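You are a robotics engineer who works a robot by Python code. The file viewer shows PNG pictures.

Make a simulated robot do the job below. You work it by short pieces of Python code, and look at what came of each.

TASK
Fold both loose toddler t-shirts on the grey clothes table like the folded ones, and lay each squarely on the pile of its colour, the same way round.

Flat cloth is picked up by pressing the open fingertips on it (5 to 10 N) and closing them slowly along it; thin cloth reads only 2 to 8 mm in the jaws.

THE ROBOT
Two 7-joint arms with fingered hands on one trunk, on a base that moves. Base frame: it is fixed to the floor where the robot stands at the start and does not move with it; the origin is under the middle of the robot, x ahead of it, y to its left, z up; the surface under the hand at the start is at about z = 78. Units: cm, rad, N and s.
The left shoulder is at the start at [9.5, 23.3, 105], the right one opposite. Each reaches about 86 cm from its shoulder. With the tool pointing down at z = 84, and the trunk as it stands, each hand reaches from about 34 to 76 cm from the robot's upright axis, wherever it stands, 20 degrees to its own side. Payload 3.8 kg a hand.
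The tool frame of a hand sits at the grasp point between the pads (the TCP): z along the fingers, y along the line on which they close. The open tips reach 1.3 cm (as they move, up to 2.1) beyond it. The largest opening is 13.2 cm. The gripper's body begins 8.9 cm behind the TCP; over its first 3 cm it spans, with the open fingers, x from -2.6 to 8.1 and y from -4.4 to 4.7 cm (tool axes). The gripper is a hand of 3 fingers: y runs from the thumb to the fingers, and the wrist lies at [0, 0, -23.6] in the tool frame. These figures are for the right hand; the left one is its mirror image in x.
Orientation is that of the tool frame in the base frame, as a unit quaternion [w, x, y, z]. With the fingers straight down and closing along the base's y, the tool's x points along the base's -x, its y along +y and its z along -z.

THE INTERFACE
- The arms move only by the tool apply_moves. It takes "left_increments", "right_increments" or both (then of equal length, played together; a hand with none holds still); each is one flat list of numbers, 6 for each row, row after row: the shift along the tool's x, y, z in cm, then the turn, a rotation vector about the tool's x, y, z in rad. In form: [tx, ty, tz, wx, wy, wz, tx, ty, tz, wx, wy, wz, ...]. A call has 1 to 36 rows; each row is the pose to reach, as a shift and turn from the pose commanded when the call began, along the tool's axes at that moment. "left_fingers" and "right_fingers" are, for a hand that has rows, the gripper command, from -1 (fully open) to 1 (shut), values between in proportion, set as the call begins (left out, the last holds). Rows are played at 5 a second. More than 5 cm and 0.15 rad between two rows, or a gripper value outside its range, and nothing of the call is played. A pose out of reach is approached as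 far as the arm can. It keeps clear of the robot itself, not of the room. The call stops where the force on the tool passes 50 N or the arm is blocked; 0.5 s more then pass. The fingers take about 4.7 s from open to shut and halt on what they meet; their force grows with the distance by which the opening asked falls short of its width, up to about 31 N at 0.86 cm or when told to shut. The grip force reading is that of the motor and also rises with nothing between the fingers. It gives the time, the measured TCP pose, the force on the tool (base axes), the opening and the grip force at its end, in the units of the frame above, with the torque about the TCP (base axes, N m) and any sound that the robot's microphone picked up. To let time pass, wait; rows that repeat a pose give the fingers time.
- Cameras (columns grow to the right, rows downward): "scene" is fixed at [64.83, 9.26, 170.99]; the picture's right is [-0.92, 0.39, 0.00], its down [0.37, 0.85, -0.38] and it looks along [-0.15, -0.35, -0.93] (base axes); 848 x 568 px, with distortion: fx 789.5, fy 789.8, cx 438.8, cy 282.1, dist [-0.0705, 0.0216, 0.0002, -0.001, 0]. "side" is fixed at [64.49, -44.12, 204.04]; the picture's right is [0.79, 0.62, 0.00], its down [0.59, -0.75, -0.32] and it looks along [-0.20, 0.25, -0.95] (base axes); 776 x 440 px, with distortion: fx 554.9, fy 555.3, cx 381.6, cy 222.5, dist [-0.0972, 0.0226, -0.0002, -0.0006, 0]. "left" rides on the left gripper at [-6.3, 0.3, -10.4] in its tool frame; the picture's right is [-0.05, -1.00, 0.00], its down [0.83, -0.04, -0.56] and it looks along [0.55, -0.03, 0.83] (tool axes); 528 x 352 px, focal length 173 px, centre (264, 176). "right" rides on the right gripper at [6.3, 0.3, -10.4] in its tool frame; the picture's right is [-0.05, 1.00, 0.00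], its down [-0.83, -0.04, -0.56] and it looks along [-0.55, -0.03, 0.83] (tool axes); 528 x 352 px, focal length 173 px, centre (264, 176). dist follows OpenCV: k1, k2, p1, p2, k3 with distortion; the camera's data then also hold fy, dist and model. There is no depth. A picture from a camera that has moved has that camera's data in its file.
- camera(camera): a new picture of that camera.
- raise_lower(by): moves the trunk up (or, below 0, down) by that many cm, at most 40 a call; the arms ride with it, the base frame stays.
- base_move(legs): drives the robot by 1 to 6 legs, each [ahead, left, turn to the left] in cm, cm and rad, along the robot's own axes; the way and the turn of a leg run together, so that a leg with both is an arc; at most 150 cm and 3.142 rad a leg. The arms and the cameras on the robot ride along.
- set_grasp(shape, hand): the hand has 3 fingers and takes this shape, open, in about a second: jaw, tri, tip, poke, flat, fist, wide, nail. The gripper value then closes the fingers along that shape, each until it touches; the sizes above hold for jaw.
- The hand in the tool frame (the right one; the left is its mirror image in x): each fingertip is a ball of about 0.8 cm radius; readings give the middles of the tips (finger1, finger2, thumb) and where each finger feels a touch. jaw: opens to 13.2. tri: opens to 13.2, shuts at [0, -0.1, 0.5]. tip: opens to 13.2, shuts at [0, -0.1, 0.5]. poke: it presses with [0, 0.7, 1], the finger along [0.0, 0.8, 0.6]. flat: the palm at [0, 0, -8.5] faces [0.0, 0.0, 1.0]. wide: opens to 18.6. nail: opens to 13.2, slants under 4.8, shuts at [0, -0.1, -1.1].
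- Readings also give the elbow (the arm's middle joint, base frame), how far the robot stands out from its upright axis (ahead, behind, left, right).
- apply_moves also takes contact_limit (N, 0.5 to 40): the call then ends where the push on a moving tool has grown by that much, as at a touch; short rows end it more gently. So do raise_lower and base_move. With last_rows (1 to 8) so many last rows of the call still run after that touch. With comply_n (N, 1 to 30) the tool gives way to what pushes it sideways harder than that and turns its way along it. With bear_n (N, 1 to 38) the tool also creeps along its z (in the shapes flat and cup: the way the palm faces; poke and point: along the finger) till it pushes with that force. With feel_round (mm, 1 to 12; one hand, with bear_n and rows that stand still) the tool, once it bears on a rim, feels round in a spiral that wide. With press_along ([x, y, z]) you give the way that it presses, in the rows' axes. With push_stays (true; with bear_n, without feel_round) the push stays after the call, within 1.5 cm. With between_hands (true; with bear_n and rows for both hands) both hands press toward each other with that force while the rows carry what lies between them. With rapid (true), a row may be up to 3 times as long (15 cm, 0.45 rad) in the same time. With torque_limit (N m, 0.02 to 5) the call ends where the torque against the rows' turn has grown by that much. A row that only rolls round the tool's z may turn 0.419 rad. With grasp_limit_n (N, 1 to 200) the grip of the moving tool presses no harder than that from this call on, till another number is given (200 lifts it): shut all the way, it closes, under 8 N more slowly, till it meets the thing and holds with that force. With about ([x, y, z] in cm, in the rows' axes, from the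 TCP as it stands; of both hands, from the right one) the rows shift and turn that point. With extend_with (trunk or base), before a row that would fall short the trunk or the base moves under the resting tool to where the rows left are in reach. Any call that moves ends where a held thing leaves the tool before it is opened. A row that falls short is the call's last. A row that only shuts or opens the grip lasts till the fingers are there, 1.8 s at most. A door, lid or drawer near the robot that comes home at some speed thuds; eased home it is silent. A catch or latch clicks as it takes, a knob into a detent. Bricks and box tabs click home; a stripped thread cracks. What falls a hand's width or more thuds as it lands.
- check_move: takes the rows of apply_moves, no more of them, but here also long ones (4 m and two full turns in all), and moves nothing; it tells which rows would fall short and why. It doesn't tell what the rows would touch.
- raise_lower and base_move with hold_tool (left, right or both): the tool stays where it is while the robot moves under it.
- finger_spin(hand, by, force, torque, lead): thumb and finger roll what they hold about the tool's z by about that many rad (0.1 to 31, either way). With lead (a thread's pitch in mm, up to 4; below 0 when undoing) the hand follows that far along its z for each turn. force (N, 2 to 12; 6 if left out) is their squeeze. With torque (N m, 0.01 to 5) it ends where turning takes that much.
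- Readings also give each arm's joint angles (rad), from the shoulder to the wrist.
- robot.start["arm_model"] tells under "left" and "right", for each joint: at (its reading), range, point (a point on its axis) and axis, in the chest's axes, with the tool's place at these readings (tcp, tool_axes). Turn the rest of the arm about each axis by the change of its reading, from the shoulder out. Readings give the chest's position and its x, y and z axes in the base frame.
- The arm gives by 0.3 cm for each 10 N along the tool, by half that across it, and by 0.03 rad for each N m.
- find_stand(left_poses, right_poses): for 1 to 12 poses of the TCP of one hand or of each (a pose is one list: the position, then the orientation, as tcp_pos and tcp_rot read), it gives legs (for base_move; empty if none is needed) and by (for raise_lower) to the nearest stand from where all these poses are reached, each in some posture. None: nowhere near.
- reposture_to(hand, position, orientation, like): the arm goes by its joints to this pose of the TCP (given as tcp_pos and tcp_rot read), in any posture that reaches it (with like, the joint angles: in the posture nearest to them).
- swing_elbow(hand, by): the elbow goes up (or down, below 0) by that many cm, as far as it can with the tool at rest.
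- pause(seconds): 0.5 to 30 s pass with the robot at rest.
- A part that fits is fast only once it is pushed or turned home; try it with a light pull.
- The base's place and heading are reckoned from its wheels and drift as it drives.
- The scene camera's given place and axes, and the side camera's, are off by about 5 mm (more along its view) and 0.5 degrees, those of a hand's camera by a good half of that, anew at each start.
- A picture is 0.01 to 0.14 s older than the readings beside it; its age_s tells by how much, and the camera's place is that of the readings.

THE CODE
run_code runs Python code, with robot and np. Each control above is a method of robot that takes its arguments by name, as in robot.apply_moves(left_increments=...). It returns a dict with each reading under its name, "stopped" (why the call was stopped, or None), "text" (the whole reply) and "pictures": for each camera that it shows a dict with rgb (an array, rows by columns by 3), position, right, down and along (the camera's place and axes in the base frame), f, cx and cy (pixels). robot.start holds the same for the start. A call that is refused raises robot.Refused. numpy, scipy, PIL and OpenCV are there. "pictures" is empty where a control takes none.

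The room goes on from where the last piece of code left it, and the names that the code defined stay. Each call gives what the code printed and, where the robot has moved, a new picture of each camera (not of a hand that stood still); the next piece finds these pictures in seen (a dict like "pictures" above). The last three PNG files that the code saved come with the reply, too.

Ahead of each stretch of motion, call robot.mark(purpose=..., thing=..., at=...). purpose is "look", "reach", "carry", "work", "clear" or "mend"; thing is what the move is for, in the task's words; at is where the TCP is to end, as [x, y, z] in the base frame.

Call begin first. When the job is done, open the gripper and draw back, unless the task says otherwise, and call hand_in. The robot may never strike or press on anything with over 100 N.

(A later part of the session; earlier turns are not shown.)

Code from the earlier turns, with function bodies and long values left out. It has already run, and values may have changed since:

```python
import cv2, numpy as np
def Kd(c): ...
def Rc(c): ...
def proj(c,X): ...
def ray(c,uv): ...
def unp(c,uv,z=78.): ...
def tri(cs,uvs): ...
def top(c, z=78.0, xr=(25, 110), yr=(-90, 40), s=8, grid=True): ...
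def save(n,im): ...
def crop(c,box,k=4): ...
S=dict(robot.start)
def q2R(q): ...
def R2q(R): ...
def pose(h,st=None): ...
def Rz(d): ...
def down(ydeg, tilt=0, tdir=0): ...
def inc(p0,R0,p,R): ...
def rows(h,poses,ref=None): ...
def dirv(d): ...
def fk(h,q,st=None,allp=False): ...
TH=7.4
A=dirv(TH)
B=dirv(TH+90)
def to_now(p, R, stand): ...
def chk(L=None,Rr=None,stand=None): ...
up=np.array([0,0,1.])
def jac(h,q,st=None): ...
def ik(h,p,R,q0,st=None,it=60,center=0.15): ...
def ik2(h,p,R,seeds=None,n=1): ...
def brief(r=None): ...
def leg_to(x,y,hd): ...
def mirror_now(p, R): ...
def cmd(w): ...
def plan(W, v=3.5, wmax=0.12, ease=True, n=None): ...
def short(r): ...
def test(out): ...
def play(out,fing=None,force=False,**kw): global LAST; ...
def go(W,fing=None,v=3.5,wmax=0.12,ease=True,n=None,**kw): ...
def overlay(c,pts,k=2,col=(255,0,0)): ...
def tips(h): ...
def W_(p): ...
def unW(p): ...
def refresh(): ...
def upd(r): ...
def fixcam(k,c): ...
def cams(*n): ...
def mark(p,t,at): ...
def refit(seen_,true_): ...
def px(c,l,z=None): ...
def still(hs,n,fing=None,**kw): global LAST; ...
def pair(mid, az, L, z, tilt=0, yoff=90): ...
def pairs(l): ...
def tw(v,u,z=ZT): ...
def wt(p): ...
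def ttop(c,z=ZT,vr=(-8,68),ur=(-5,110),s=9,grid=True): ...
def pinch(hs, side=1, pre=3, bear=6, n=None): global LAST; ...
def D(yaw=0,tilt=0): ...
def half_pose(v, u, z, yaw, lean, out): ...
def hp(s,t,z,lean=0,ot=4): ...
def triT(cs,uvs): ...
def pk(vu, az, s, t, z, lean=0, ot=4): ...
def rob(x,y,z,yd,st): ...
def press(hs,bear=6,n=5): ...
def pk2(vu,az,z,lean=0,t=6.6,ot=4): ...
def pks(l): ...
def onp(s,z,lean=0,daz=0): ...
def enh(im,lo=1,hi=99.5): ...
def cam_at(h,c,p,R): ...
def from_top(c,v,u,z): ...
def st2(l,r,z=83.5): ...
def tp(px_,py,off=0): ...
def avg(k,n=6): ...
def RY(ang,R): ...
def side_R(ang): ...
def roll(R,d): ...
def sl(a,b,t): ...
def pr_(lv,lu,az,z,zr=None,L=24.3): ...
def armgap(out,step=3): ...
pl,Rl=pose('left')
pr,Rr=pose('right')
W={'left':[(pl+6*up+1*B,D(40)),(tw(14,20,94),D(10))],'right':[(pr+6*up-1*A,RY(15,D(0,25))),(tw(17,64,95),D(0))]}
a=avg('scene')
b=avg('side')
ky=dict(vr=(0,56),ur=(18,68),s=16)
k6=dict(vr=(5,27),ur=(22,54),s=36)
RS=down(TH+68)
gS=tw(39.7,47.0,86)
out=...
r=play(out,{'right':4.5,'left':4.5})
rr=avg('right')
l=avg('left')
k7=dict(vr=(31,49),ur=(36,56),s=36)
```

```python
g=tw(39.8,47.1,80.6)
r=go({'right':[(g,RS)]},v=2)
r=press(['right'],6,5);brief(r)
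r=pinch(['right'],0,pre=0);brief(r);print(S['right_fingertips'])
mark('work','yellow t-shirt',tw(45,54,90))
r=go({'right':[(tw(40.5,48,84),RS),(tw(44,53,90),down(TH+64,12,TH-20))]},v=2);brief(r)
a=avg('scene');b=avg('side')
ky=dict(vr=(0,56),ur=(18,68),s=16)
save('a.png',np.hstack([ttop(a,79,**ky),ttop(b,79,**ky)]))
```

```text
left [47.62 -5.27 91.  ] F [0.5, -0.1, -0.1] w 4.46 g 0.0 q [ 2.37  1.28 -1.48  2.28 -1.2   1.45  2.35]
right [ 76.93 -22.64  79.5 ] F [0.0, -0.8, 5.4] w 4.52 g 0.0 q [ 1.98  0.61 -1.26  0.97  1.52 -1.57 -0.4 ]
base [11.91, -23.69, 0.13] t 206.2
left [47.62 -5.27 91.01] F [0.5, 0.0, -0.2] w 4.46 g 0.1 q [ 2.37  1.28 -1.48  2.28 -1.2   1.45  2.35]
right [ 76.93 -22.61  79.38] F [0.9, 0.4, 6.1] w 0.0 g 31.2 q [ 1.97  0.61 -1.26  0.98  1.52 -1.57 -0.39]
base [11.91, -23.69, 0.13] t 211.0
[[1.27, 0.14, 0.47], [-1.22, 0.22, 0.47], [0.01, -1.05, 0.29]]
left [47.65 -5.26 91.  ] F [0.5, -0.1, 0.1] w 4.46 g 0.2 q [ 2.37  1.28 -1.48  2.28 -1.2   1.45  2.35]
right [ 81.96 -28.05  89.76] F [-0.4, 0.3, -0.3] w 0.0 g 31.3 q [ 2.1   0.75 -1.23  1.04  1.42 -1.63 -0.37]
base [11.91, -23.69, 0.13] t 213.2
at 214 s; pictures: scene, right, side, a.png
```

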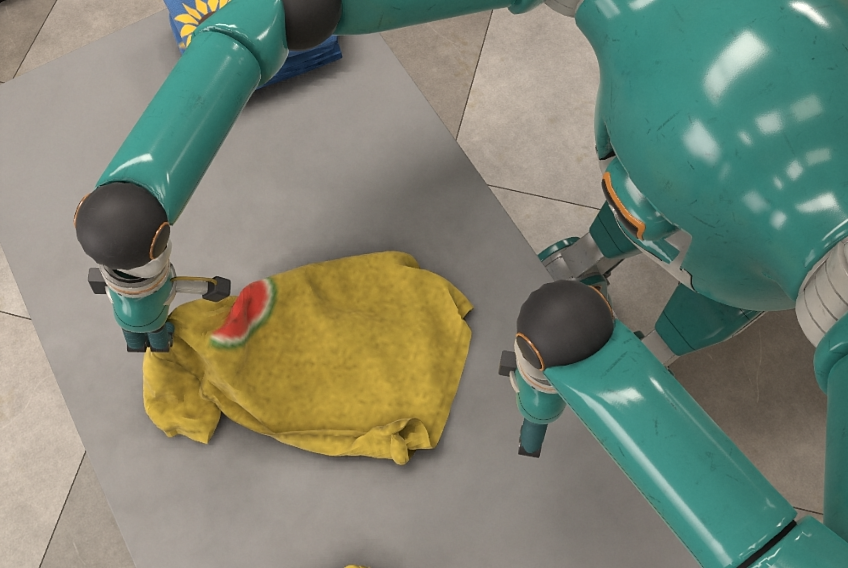

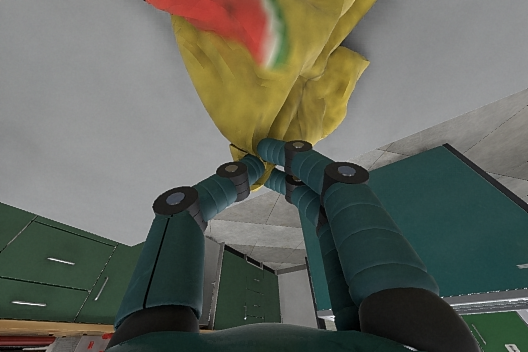

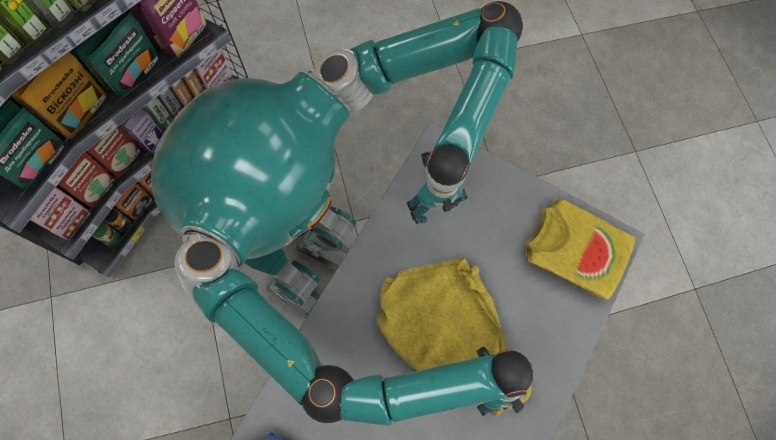

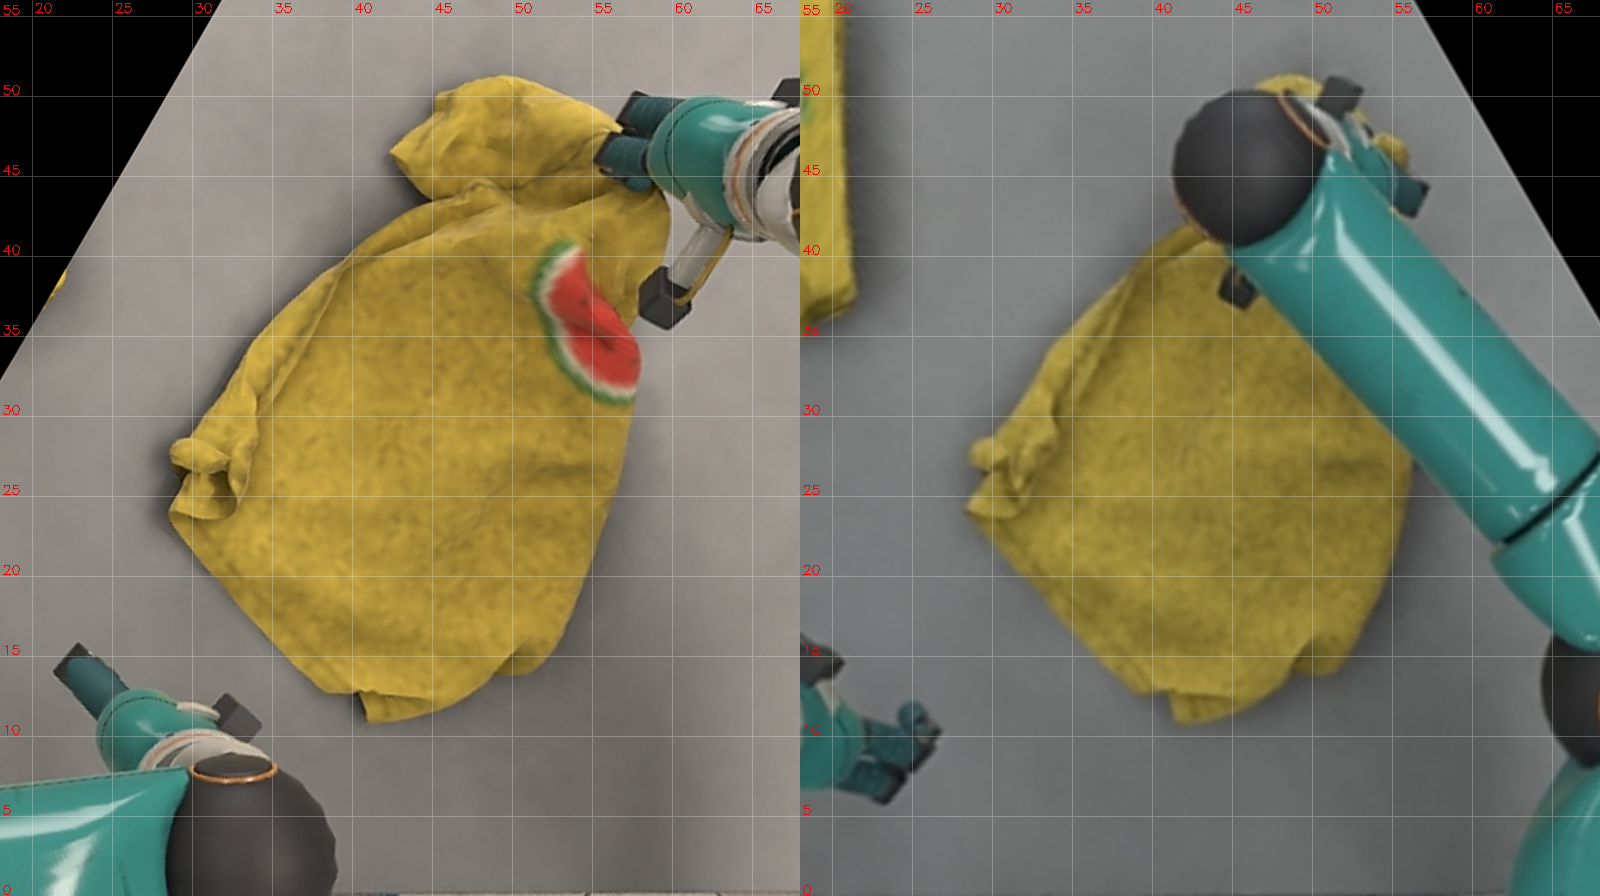

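```python
W={'right':[(tw(41,50,101),down(TH+60,25,TH-20)),(tw(37,46,112),down(TH+55,42,TH-15)),(tw(35,44,119),down(TH+50,52,TH-10))]}
out=plan(W,v=3);print(test(out),armgap(out))
mark('mend','yellow t-shirt',W['right'][-1][0])
r=play(out);brief(r)
a=avg('scene');b=avg('side');l=avg('left')
save('a.png',enh(crop(a,(150,150,500,500),3)))
save('b.png',enh(crop(l,(130,90,400,300),4)))
```

```text
{} [35.62 30.7  25.87 23.18 23.27 23.27]
left [47.64 -5.27 90.98] F [0.5, 0.0, -0.1] w 4.46 g 0.0 q [ 2.37  1.28 -1.48  2.28 -1.2   1.45  2.35]
right [ 71.76 -20.36 119.  ] F [-2.4, 2.0, -3.2] w 0.0 g 31.2 q [ 2.57  0.82 -1.18  1.58  1.18 -1.82  0.32]
base [11.91, -23.69, 0.13] t 216.6
at 218 s; pictures: scene, right, side, a.png, b.png
```

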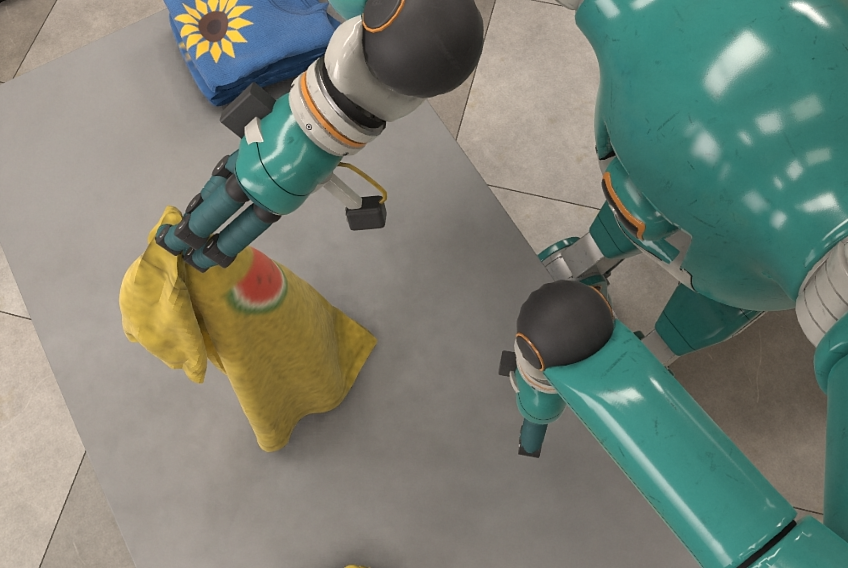

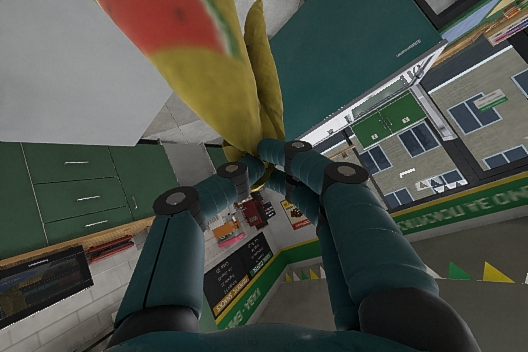

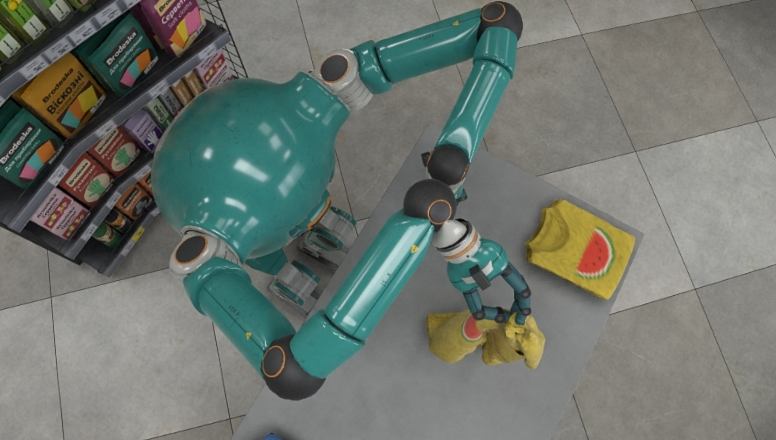

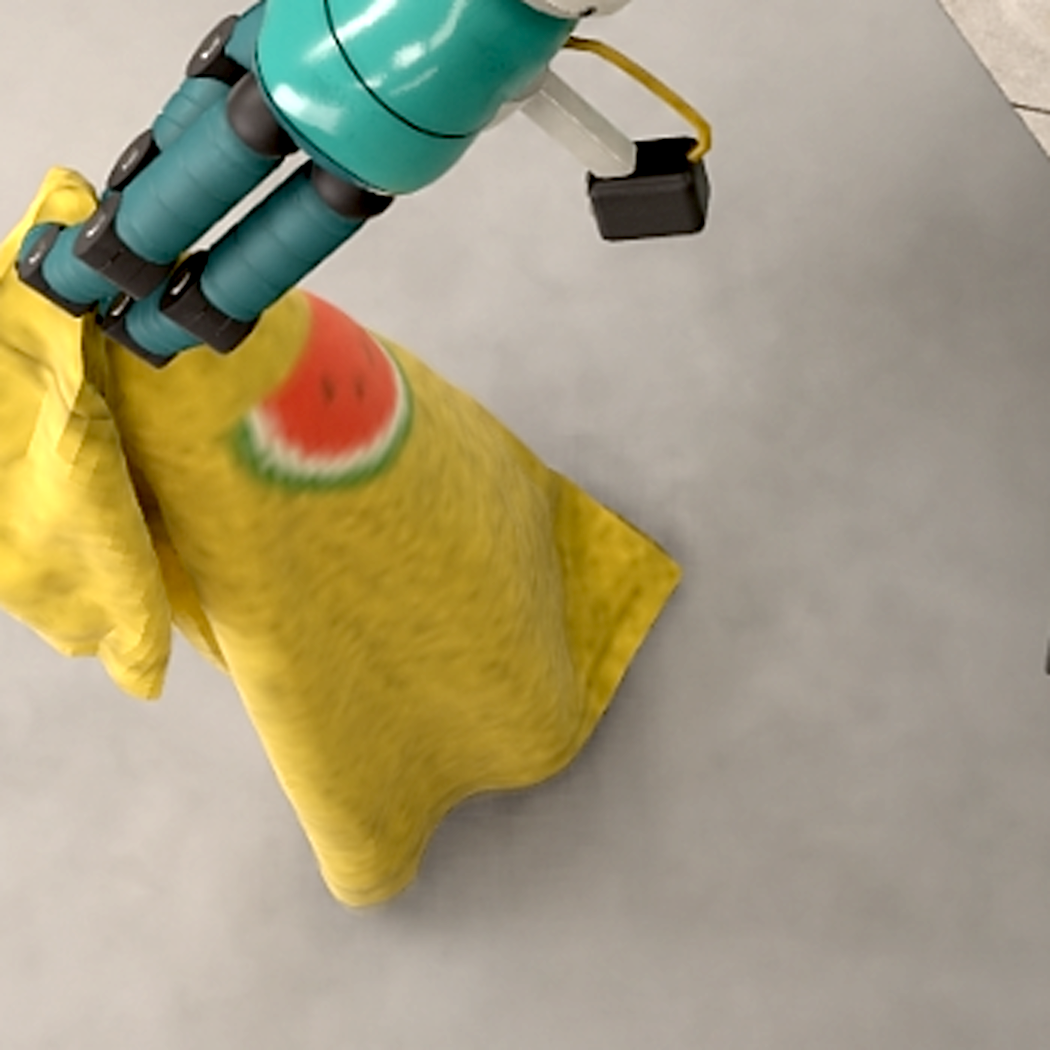

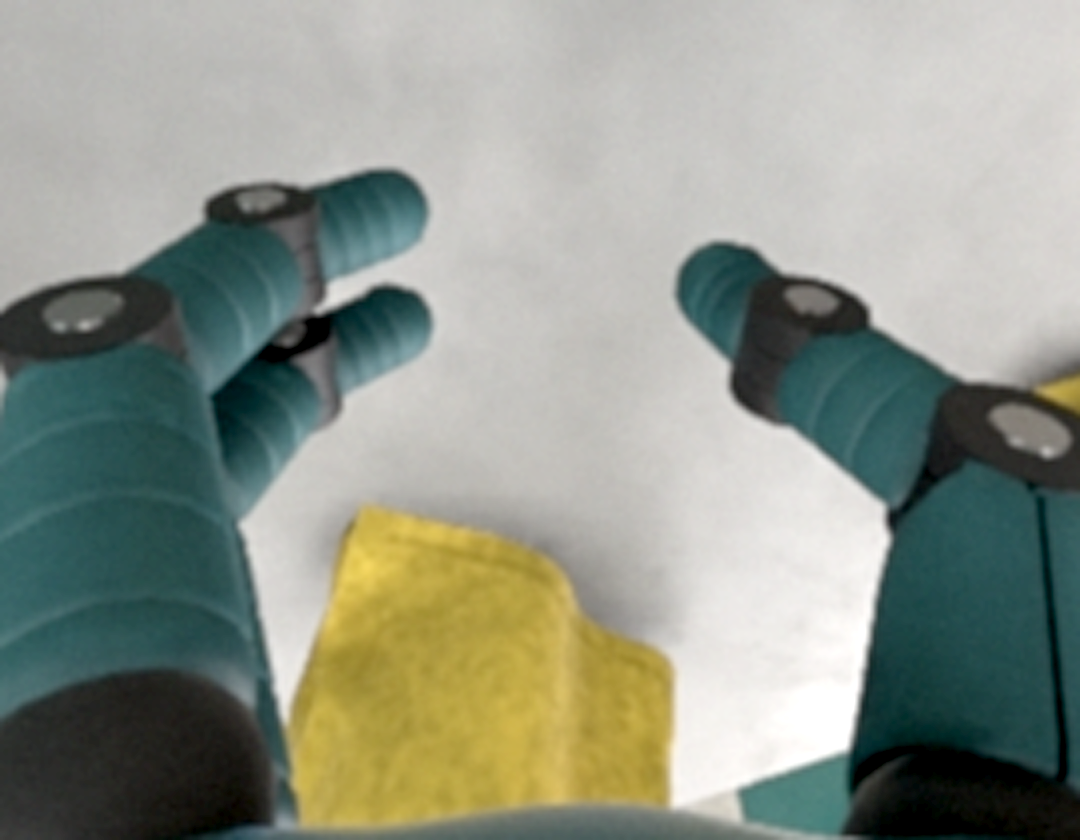

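```python
def epi_curve(c1,pts1,c2,curve2):
    cv_=np.vstack([np.linspace(curve2[i],curve2[i+1],30) for i in range(len(curve2)-1)])
    res=[]
    for p_ in pts1:
        best=min((tri([c1,c2],[p_,q_]) for q_ in cv_),key=lambda r:r[1][0]);res.append(np.r_[wt(best[0]),best[1][0]])
    return np.array(res)
s_=lambda x,y:(150+x/3,150+y/3);l_=lambda x,y:(130+x/4,90+y/4)
for n_,p1,p2 in [('corner2',s_(681,572),l_(362,506)),('bend',s_(560,775),l_(555,555)),('valley',s_(460,800),l_(590,622)),('lobe',s_(365,908),l_(668,655))]:
    print(n_,triT([a,l],[p1,p2]))
save('a.png',enh(crop(b,(415,295,560,385),8)))
save('b.png',enh(crop(avg('right'),(90,0,330,200),4)))
```

```text
corner2 (array([23.01, 43.7 , 78.02]), array([0.22, 0.22]))
bend (array([31.42, 38.59, 77.92]), array([0.02, 0.02]))
valley (array([35.3 , 39.25, 79.39]), array([0.05, 0.05]))
lobe (array([40.38, 37.46, 79.3 ]), array([0.04, 0.04]))
at 218 s; pictures: a.png, b.png
```

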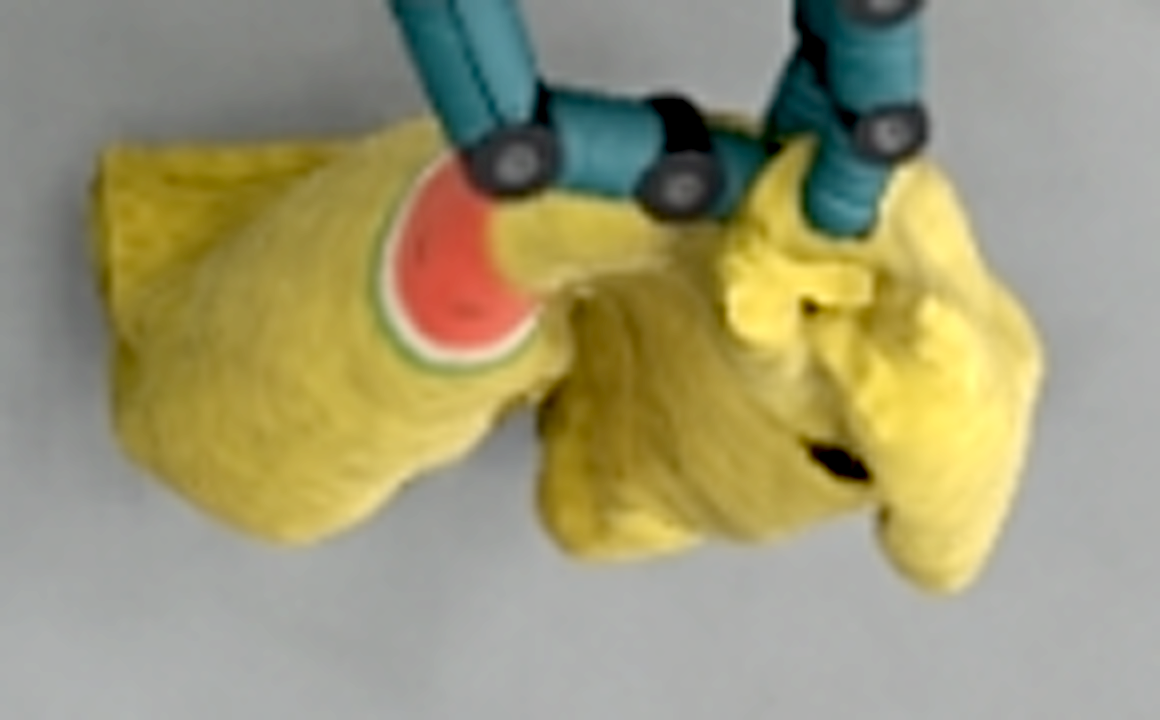

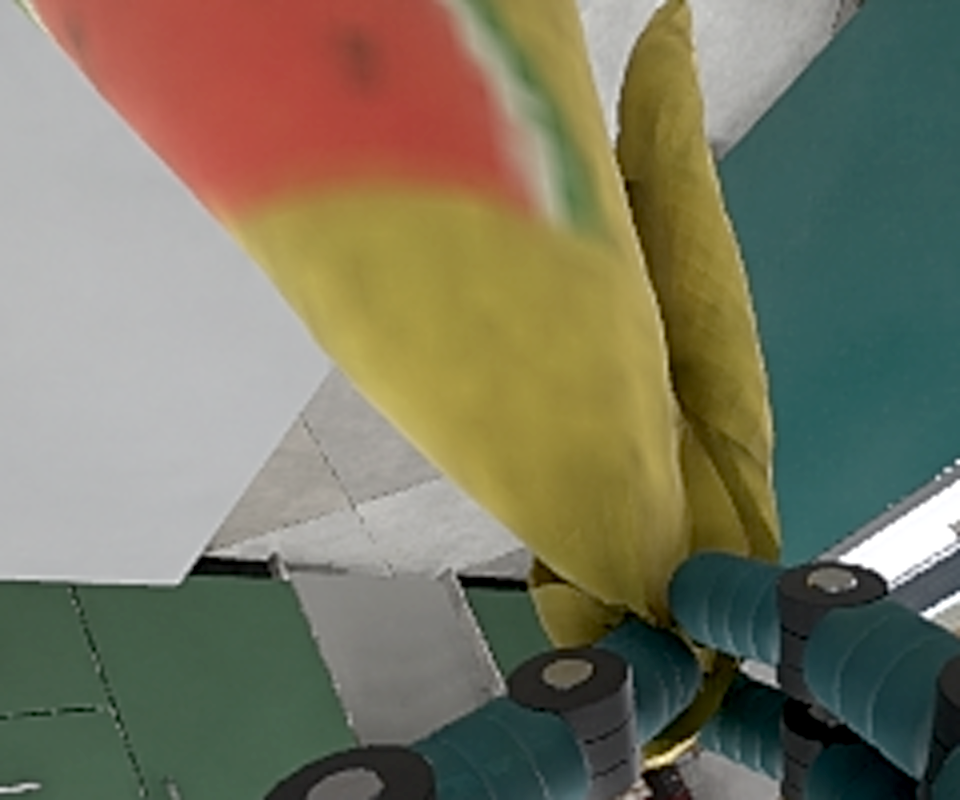

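```python
W={'right':[(tw(29,51,114),down(TH+40,42,TH-20)),(tw(21,60,104),down(TH+25,25,TH-30)),(tw(13.5,68.5,94),down(TH+10,8,TH-45))],
   'left':[(tw(16,24,92),D(42)),(tw(21,24,93),D(30)),(tw(26,25,94),D(15))]}
out=plan(W,v=2.5);print(test(out),armgap(out))
mark('work','yellow t-shirt',W['right'][-1][0])
r=play(out);brief(r)
a=avg('scene');b=avg('side');l=avg('left')
ky=dict(vr=(4,54),ur=(25,75),s=16)
save('a.png',np.hstack([ttop(a,79,**ky),ttop(b,79,**ky)]))
```

```text
{} [23.43 24.84 27.19 30.62 34.99 40.04 43.76 43.76]
left [60.51 -2.6  94.04] F [0.2, 0.1, 0.0] w 4.46 g 0.0 q [ 2.31  1.16 -1.45  1.76 -1.23  1.6   1.36]
right [ 53.67 -47.37  94.01] F [-0.3, 0.0, -0.4] w 0.0 g 30.7 q [ 2.29  1.74 -1.37  2.35  1.88 -1.66  0.93]
base [11.91, -23.69, 0.13] t 222.2
at 223 s; pictures: scene, right, left, side, a.png
```

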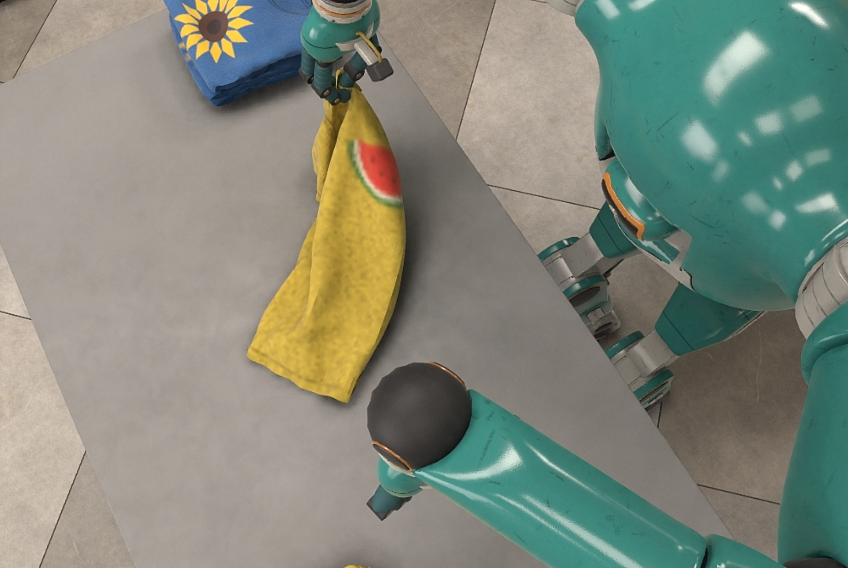

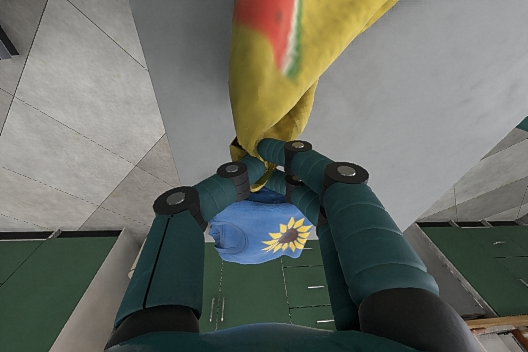

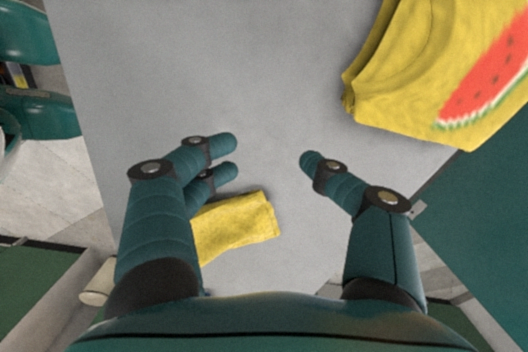

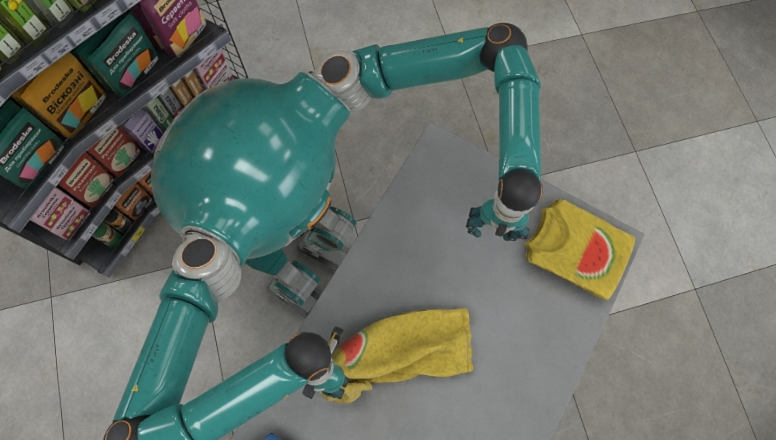

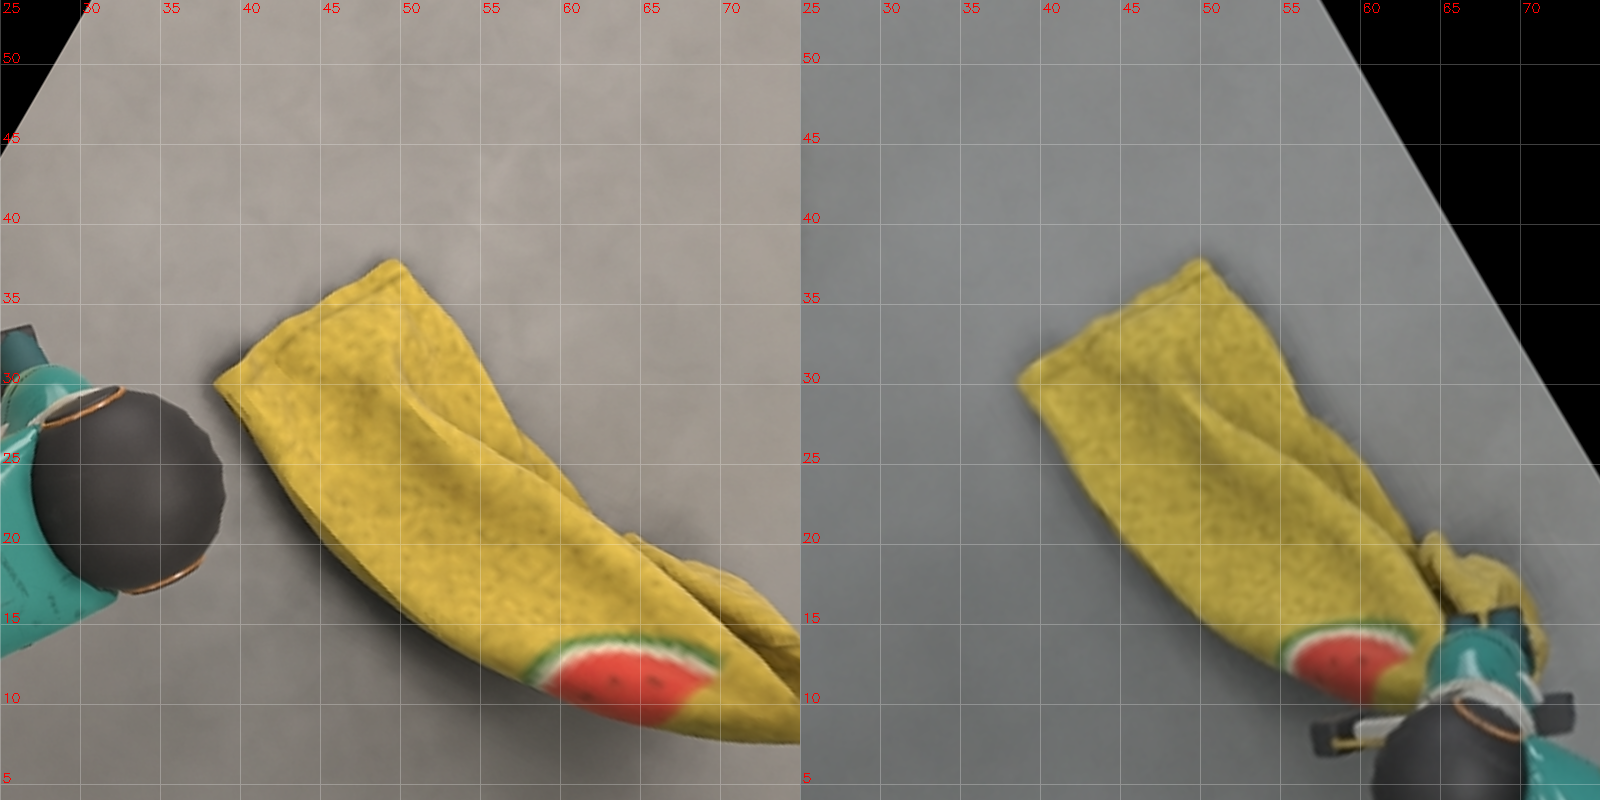

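```python
a=avg('scene');b=avg('side');l=avg('left');rr=avg('right')
save('a.png',np.vstack([ttop(a,78.3,(0,62),(0,106),9),ttop(b,78.3,(0,62),(0,106),9)]))
save('b.png',np.vstack([cv2.resize(l['rgb'],None,fx=2,fy=2,interpolation=cv2.INTER_CUBIC),cv2.resize(rr['rgb'],None,fx=2,fy=2,interpolation=cv2.INTER_CUBIC)]))
print(wt(pose('left')[0]),wt(pose('right')[0]),S['left_width'],S['right_width'])
```

```text
[26.05 25.06 94.04] [13.5  68.58 94.01] 4.46 0.0
at 223 s; pictures: a.png, b.png
```

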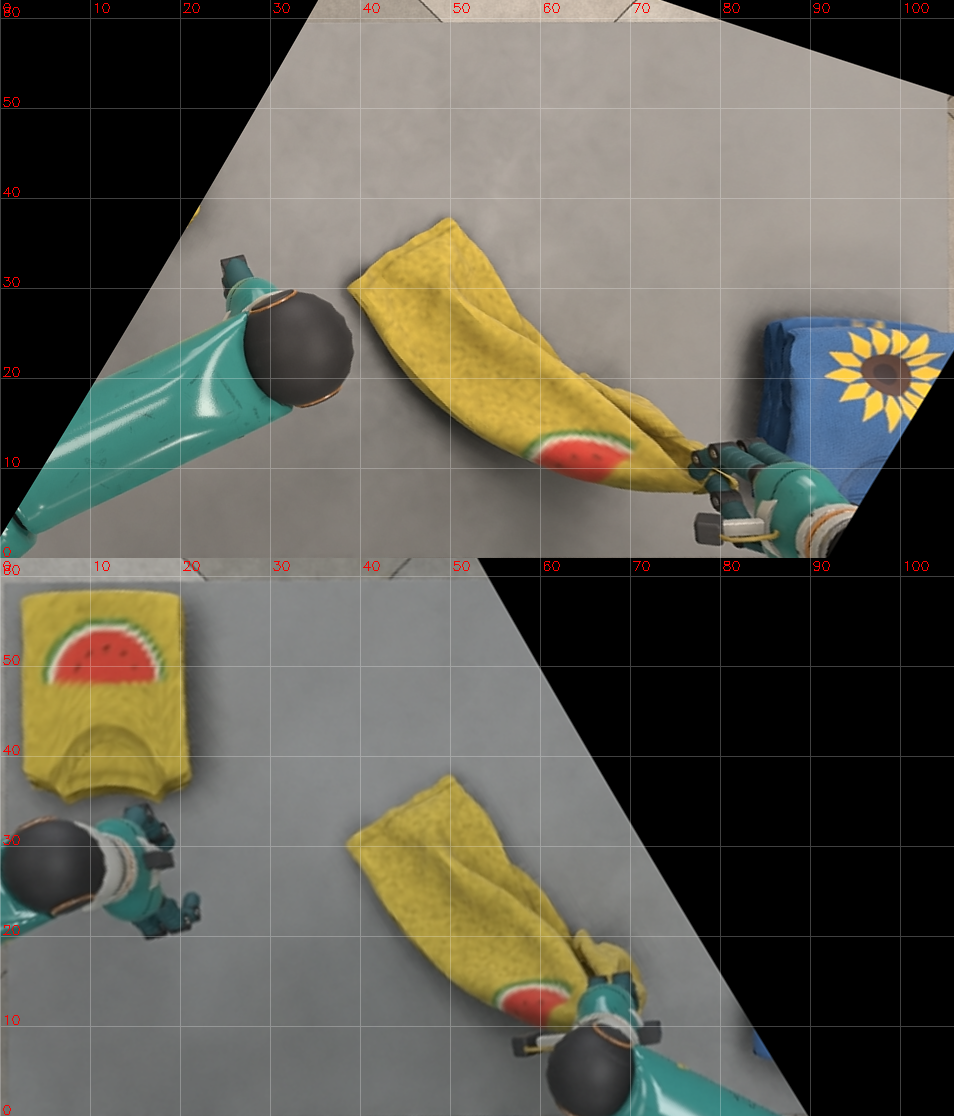

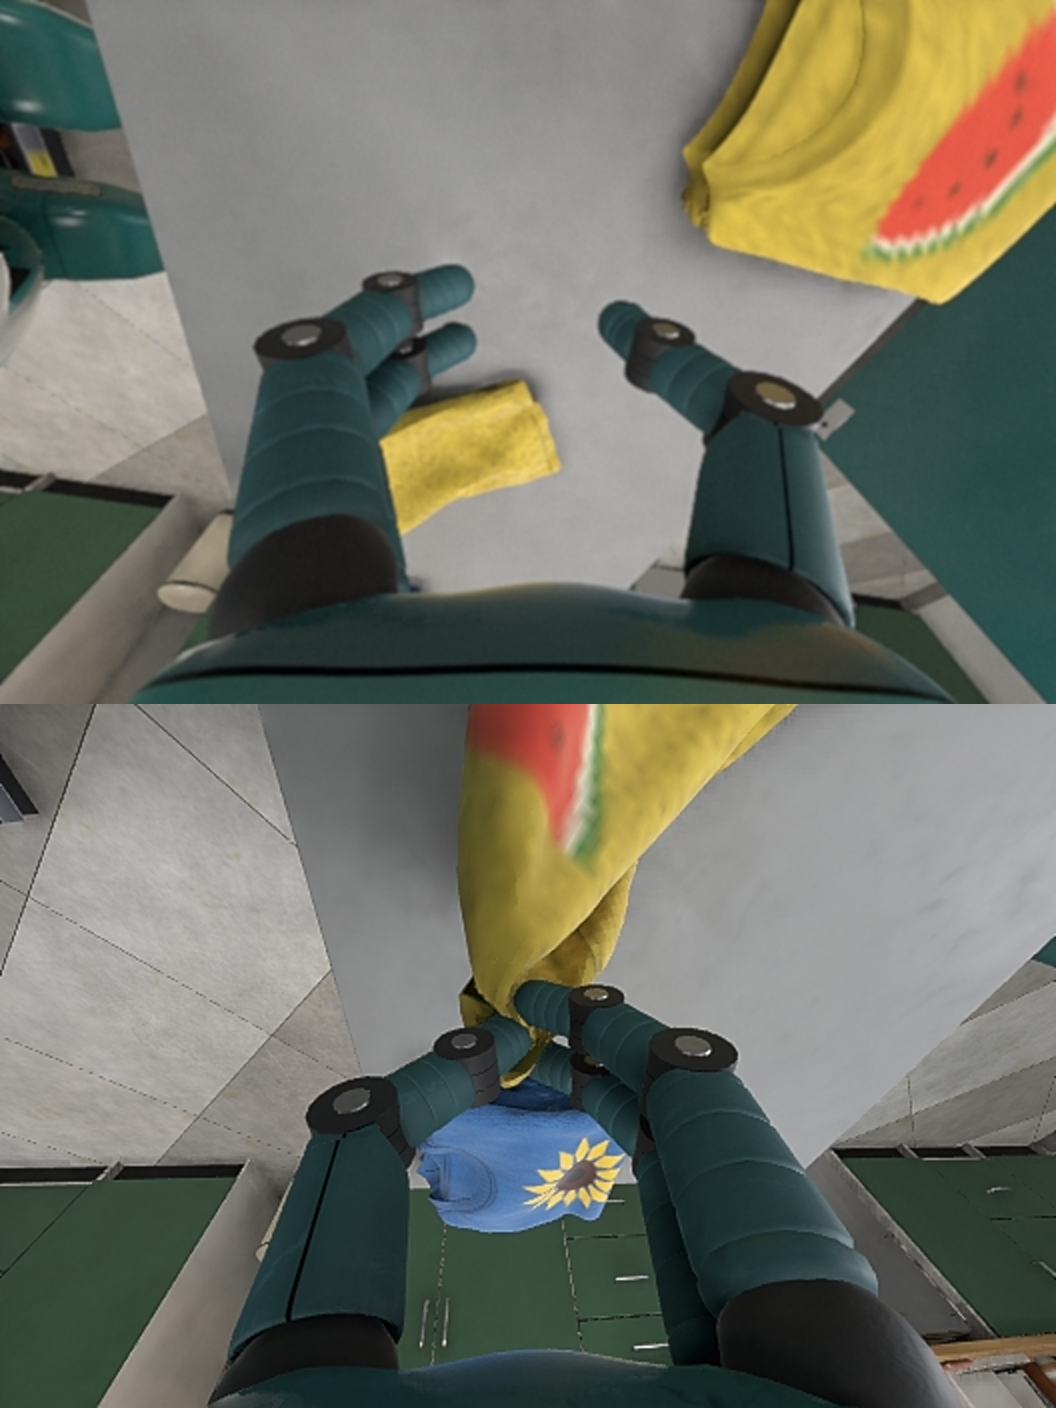

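```python
a=avg('scene',12);b=avg('side',12);l=avg('left',12)
ia=ttop(a,78.6,(5,45),(33,78),22,grid=False);ib=ttop(b,78.6,(5,45),(33,78),22,grid=False)
def st(im,lo=90,hi=225):
    g=im[...,0].astype(float)*0.6+im[...,1]*0.4
    return np.dstack([np.clip((g-lo)/(hi-lo),0,1)*255]*3).astype(np.uint8)
save('a.png',np.hstack([ia,st(ia)]))
save('b.png',np.hstack([ib,st(ib,80,200)]))
save('c.png',crop(l,(170,170,310,280),9))
```

```text
at 223 s; pictures: a.png, b.png, c.png
```

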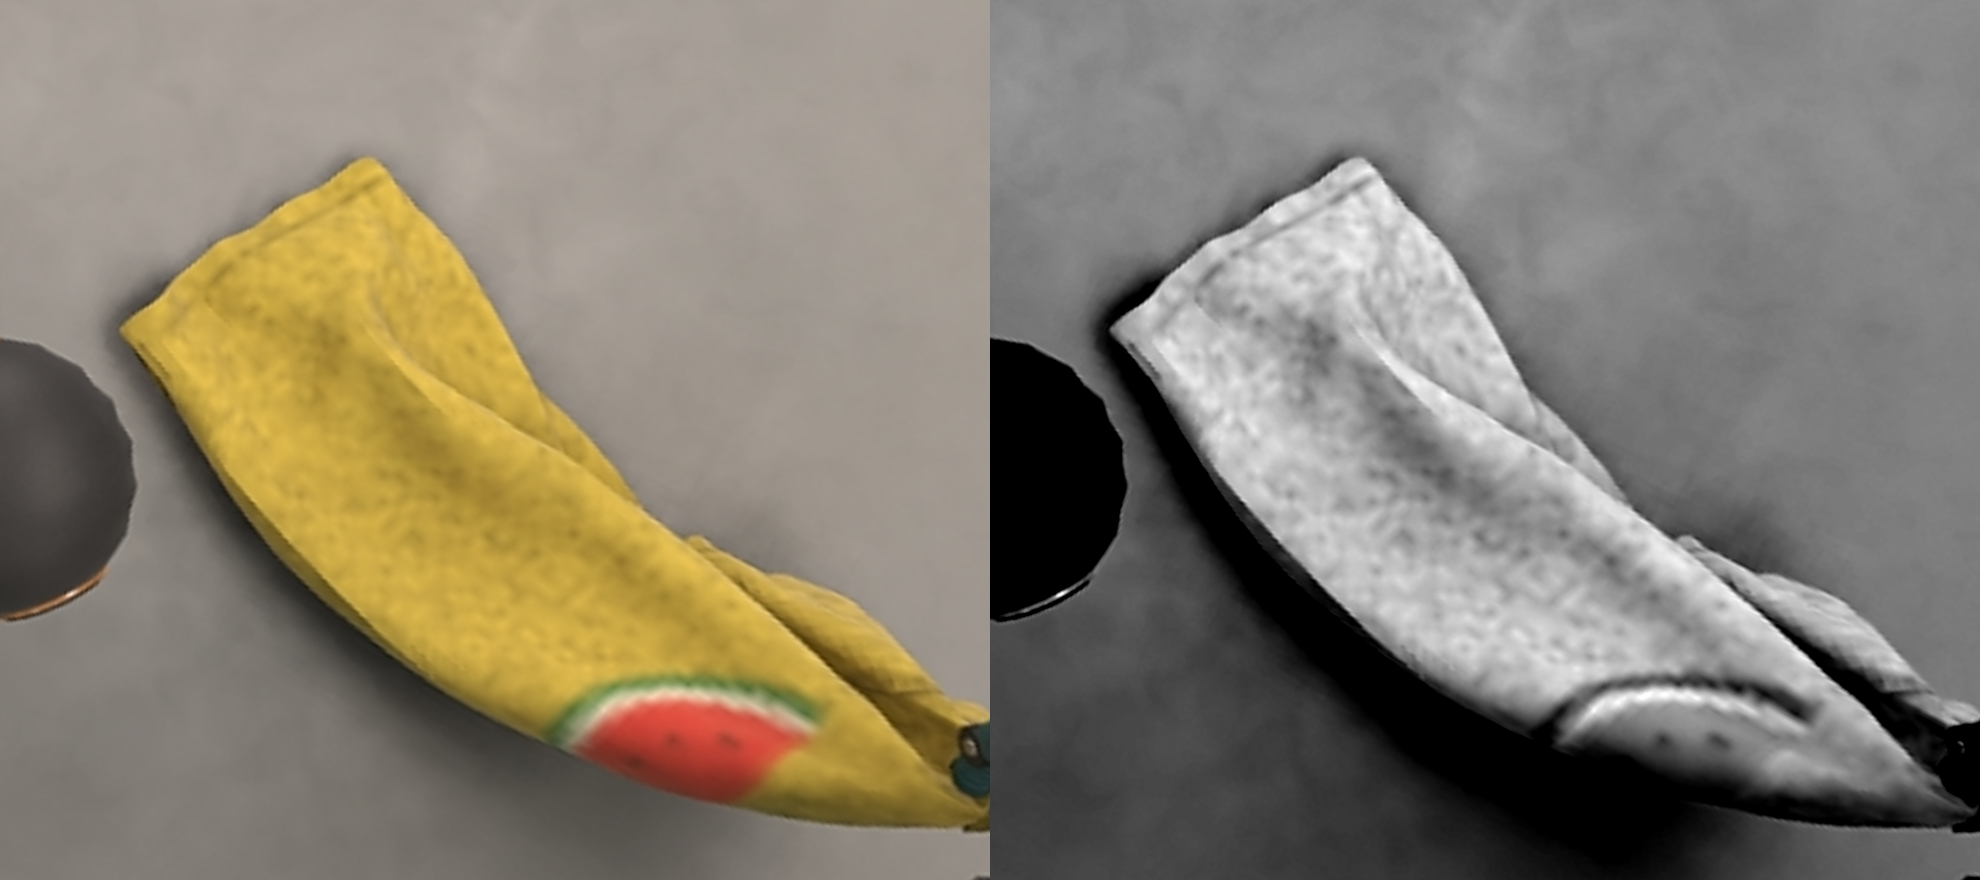

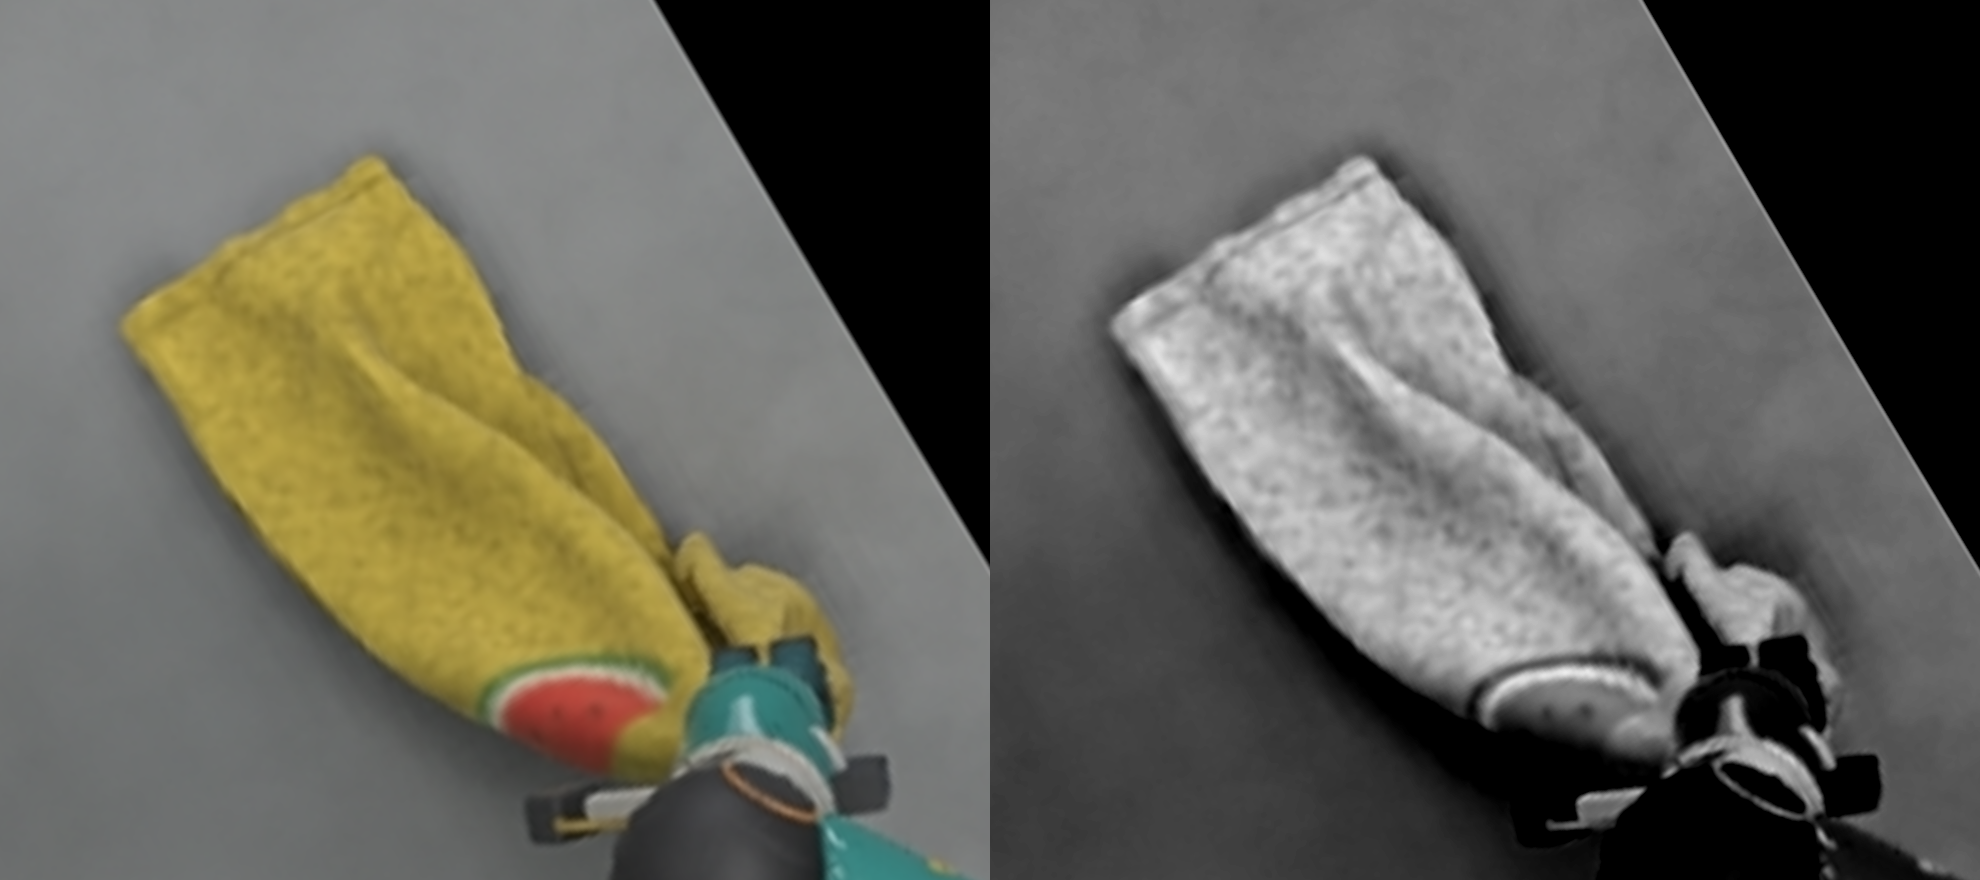

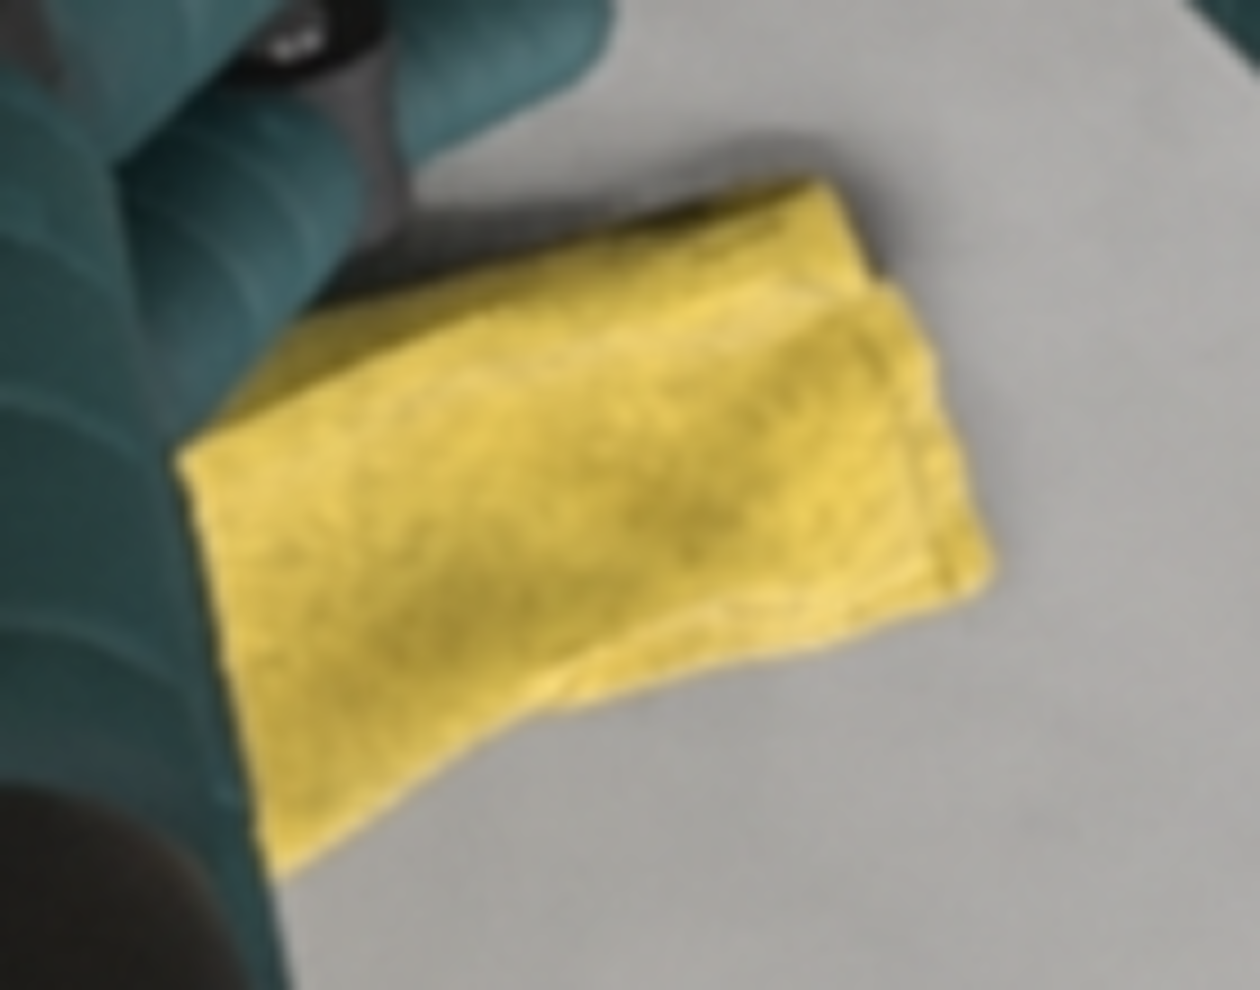

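```python
F=np.array([33.6,43.6]);nrm=np.array([0.824,-0.566]);hd=np.array([0.566,0.824])
pv=F+6.0*nrm
W={'left':[(tw(34,32,90),D(-25)),(tw(pv[0],pv[1],82.6),D(-55))]}
out=plan(W);print(test(out),armgap(out).min(),len(out['left']))
mark('reach','hem of the yellow t-shirt',tw(31.8,45,79.6))
r=play(out,{'left':4.5});brief(r)
l=avg('left',10)
save('a.png',cv2.resize(l['rgb'],None,fx=3,fy=3,interpolation=cv2.INTER_CUBIC))
save('b.png',crop(l,(170,120,360,270),8))
```

```text
{} 37.731122823988464 13
left [ 74.9  -15.93  82.55] F [0.5, 0.3, 0.0] w 4.46 g 0.1 q [ 2.15  0.45 -1.44  0.84 -1.43  1.53 -0.11]
right [ 53.64 -47.37  94.03] F [-0.2, 0.1, -0.4] w 0.0 g 31.2 q [ 2.29  1.74 -1.37  2.35  1.88 -1.66  0.93]
base [11.91, -23.69, 0.13] t 225.6
at 226 s; pictures: scene, left, side, a.png, b.png
```

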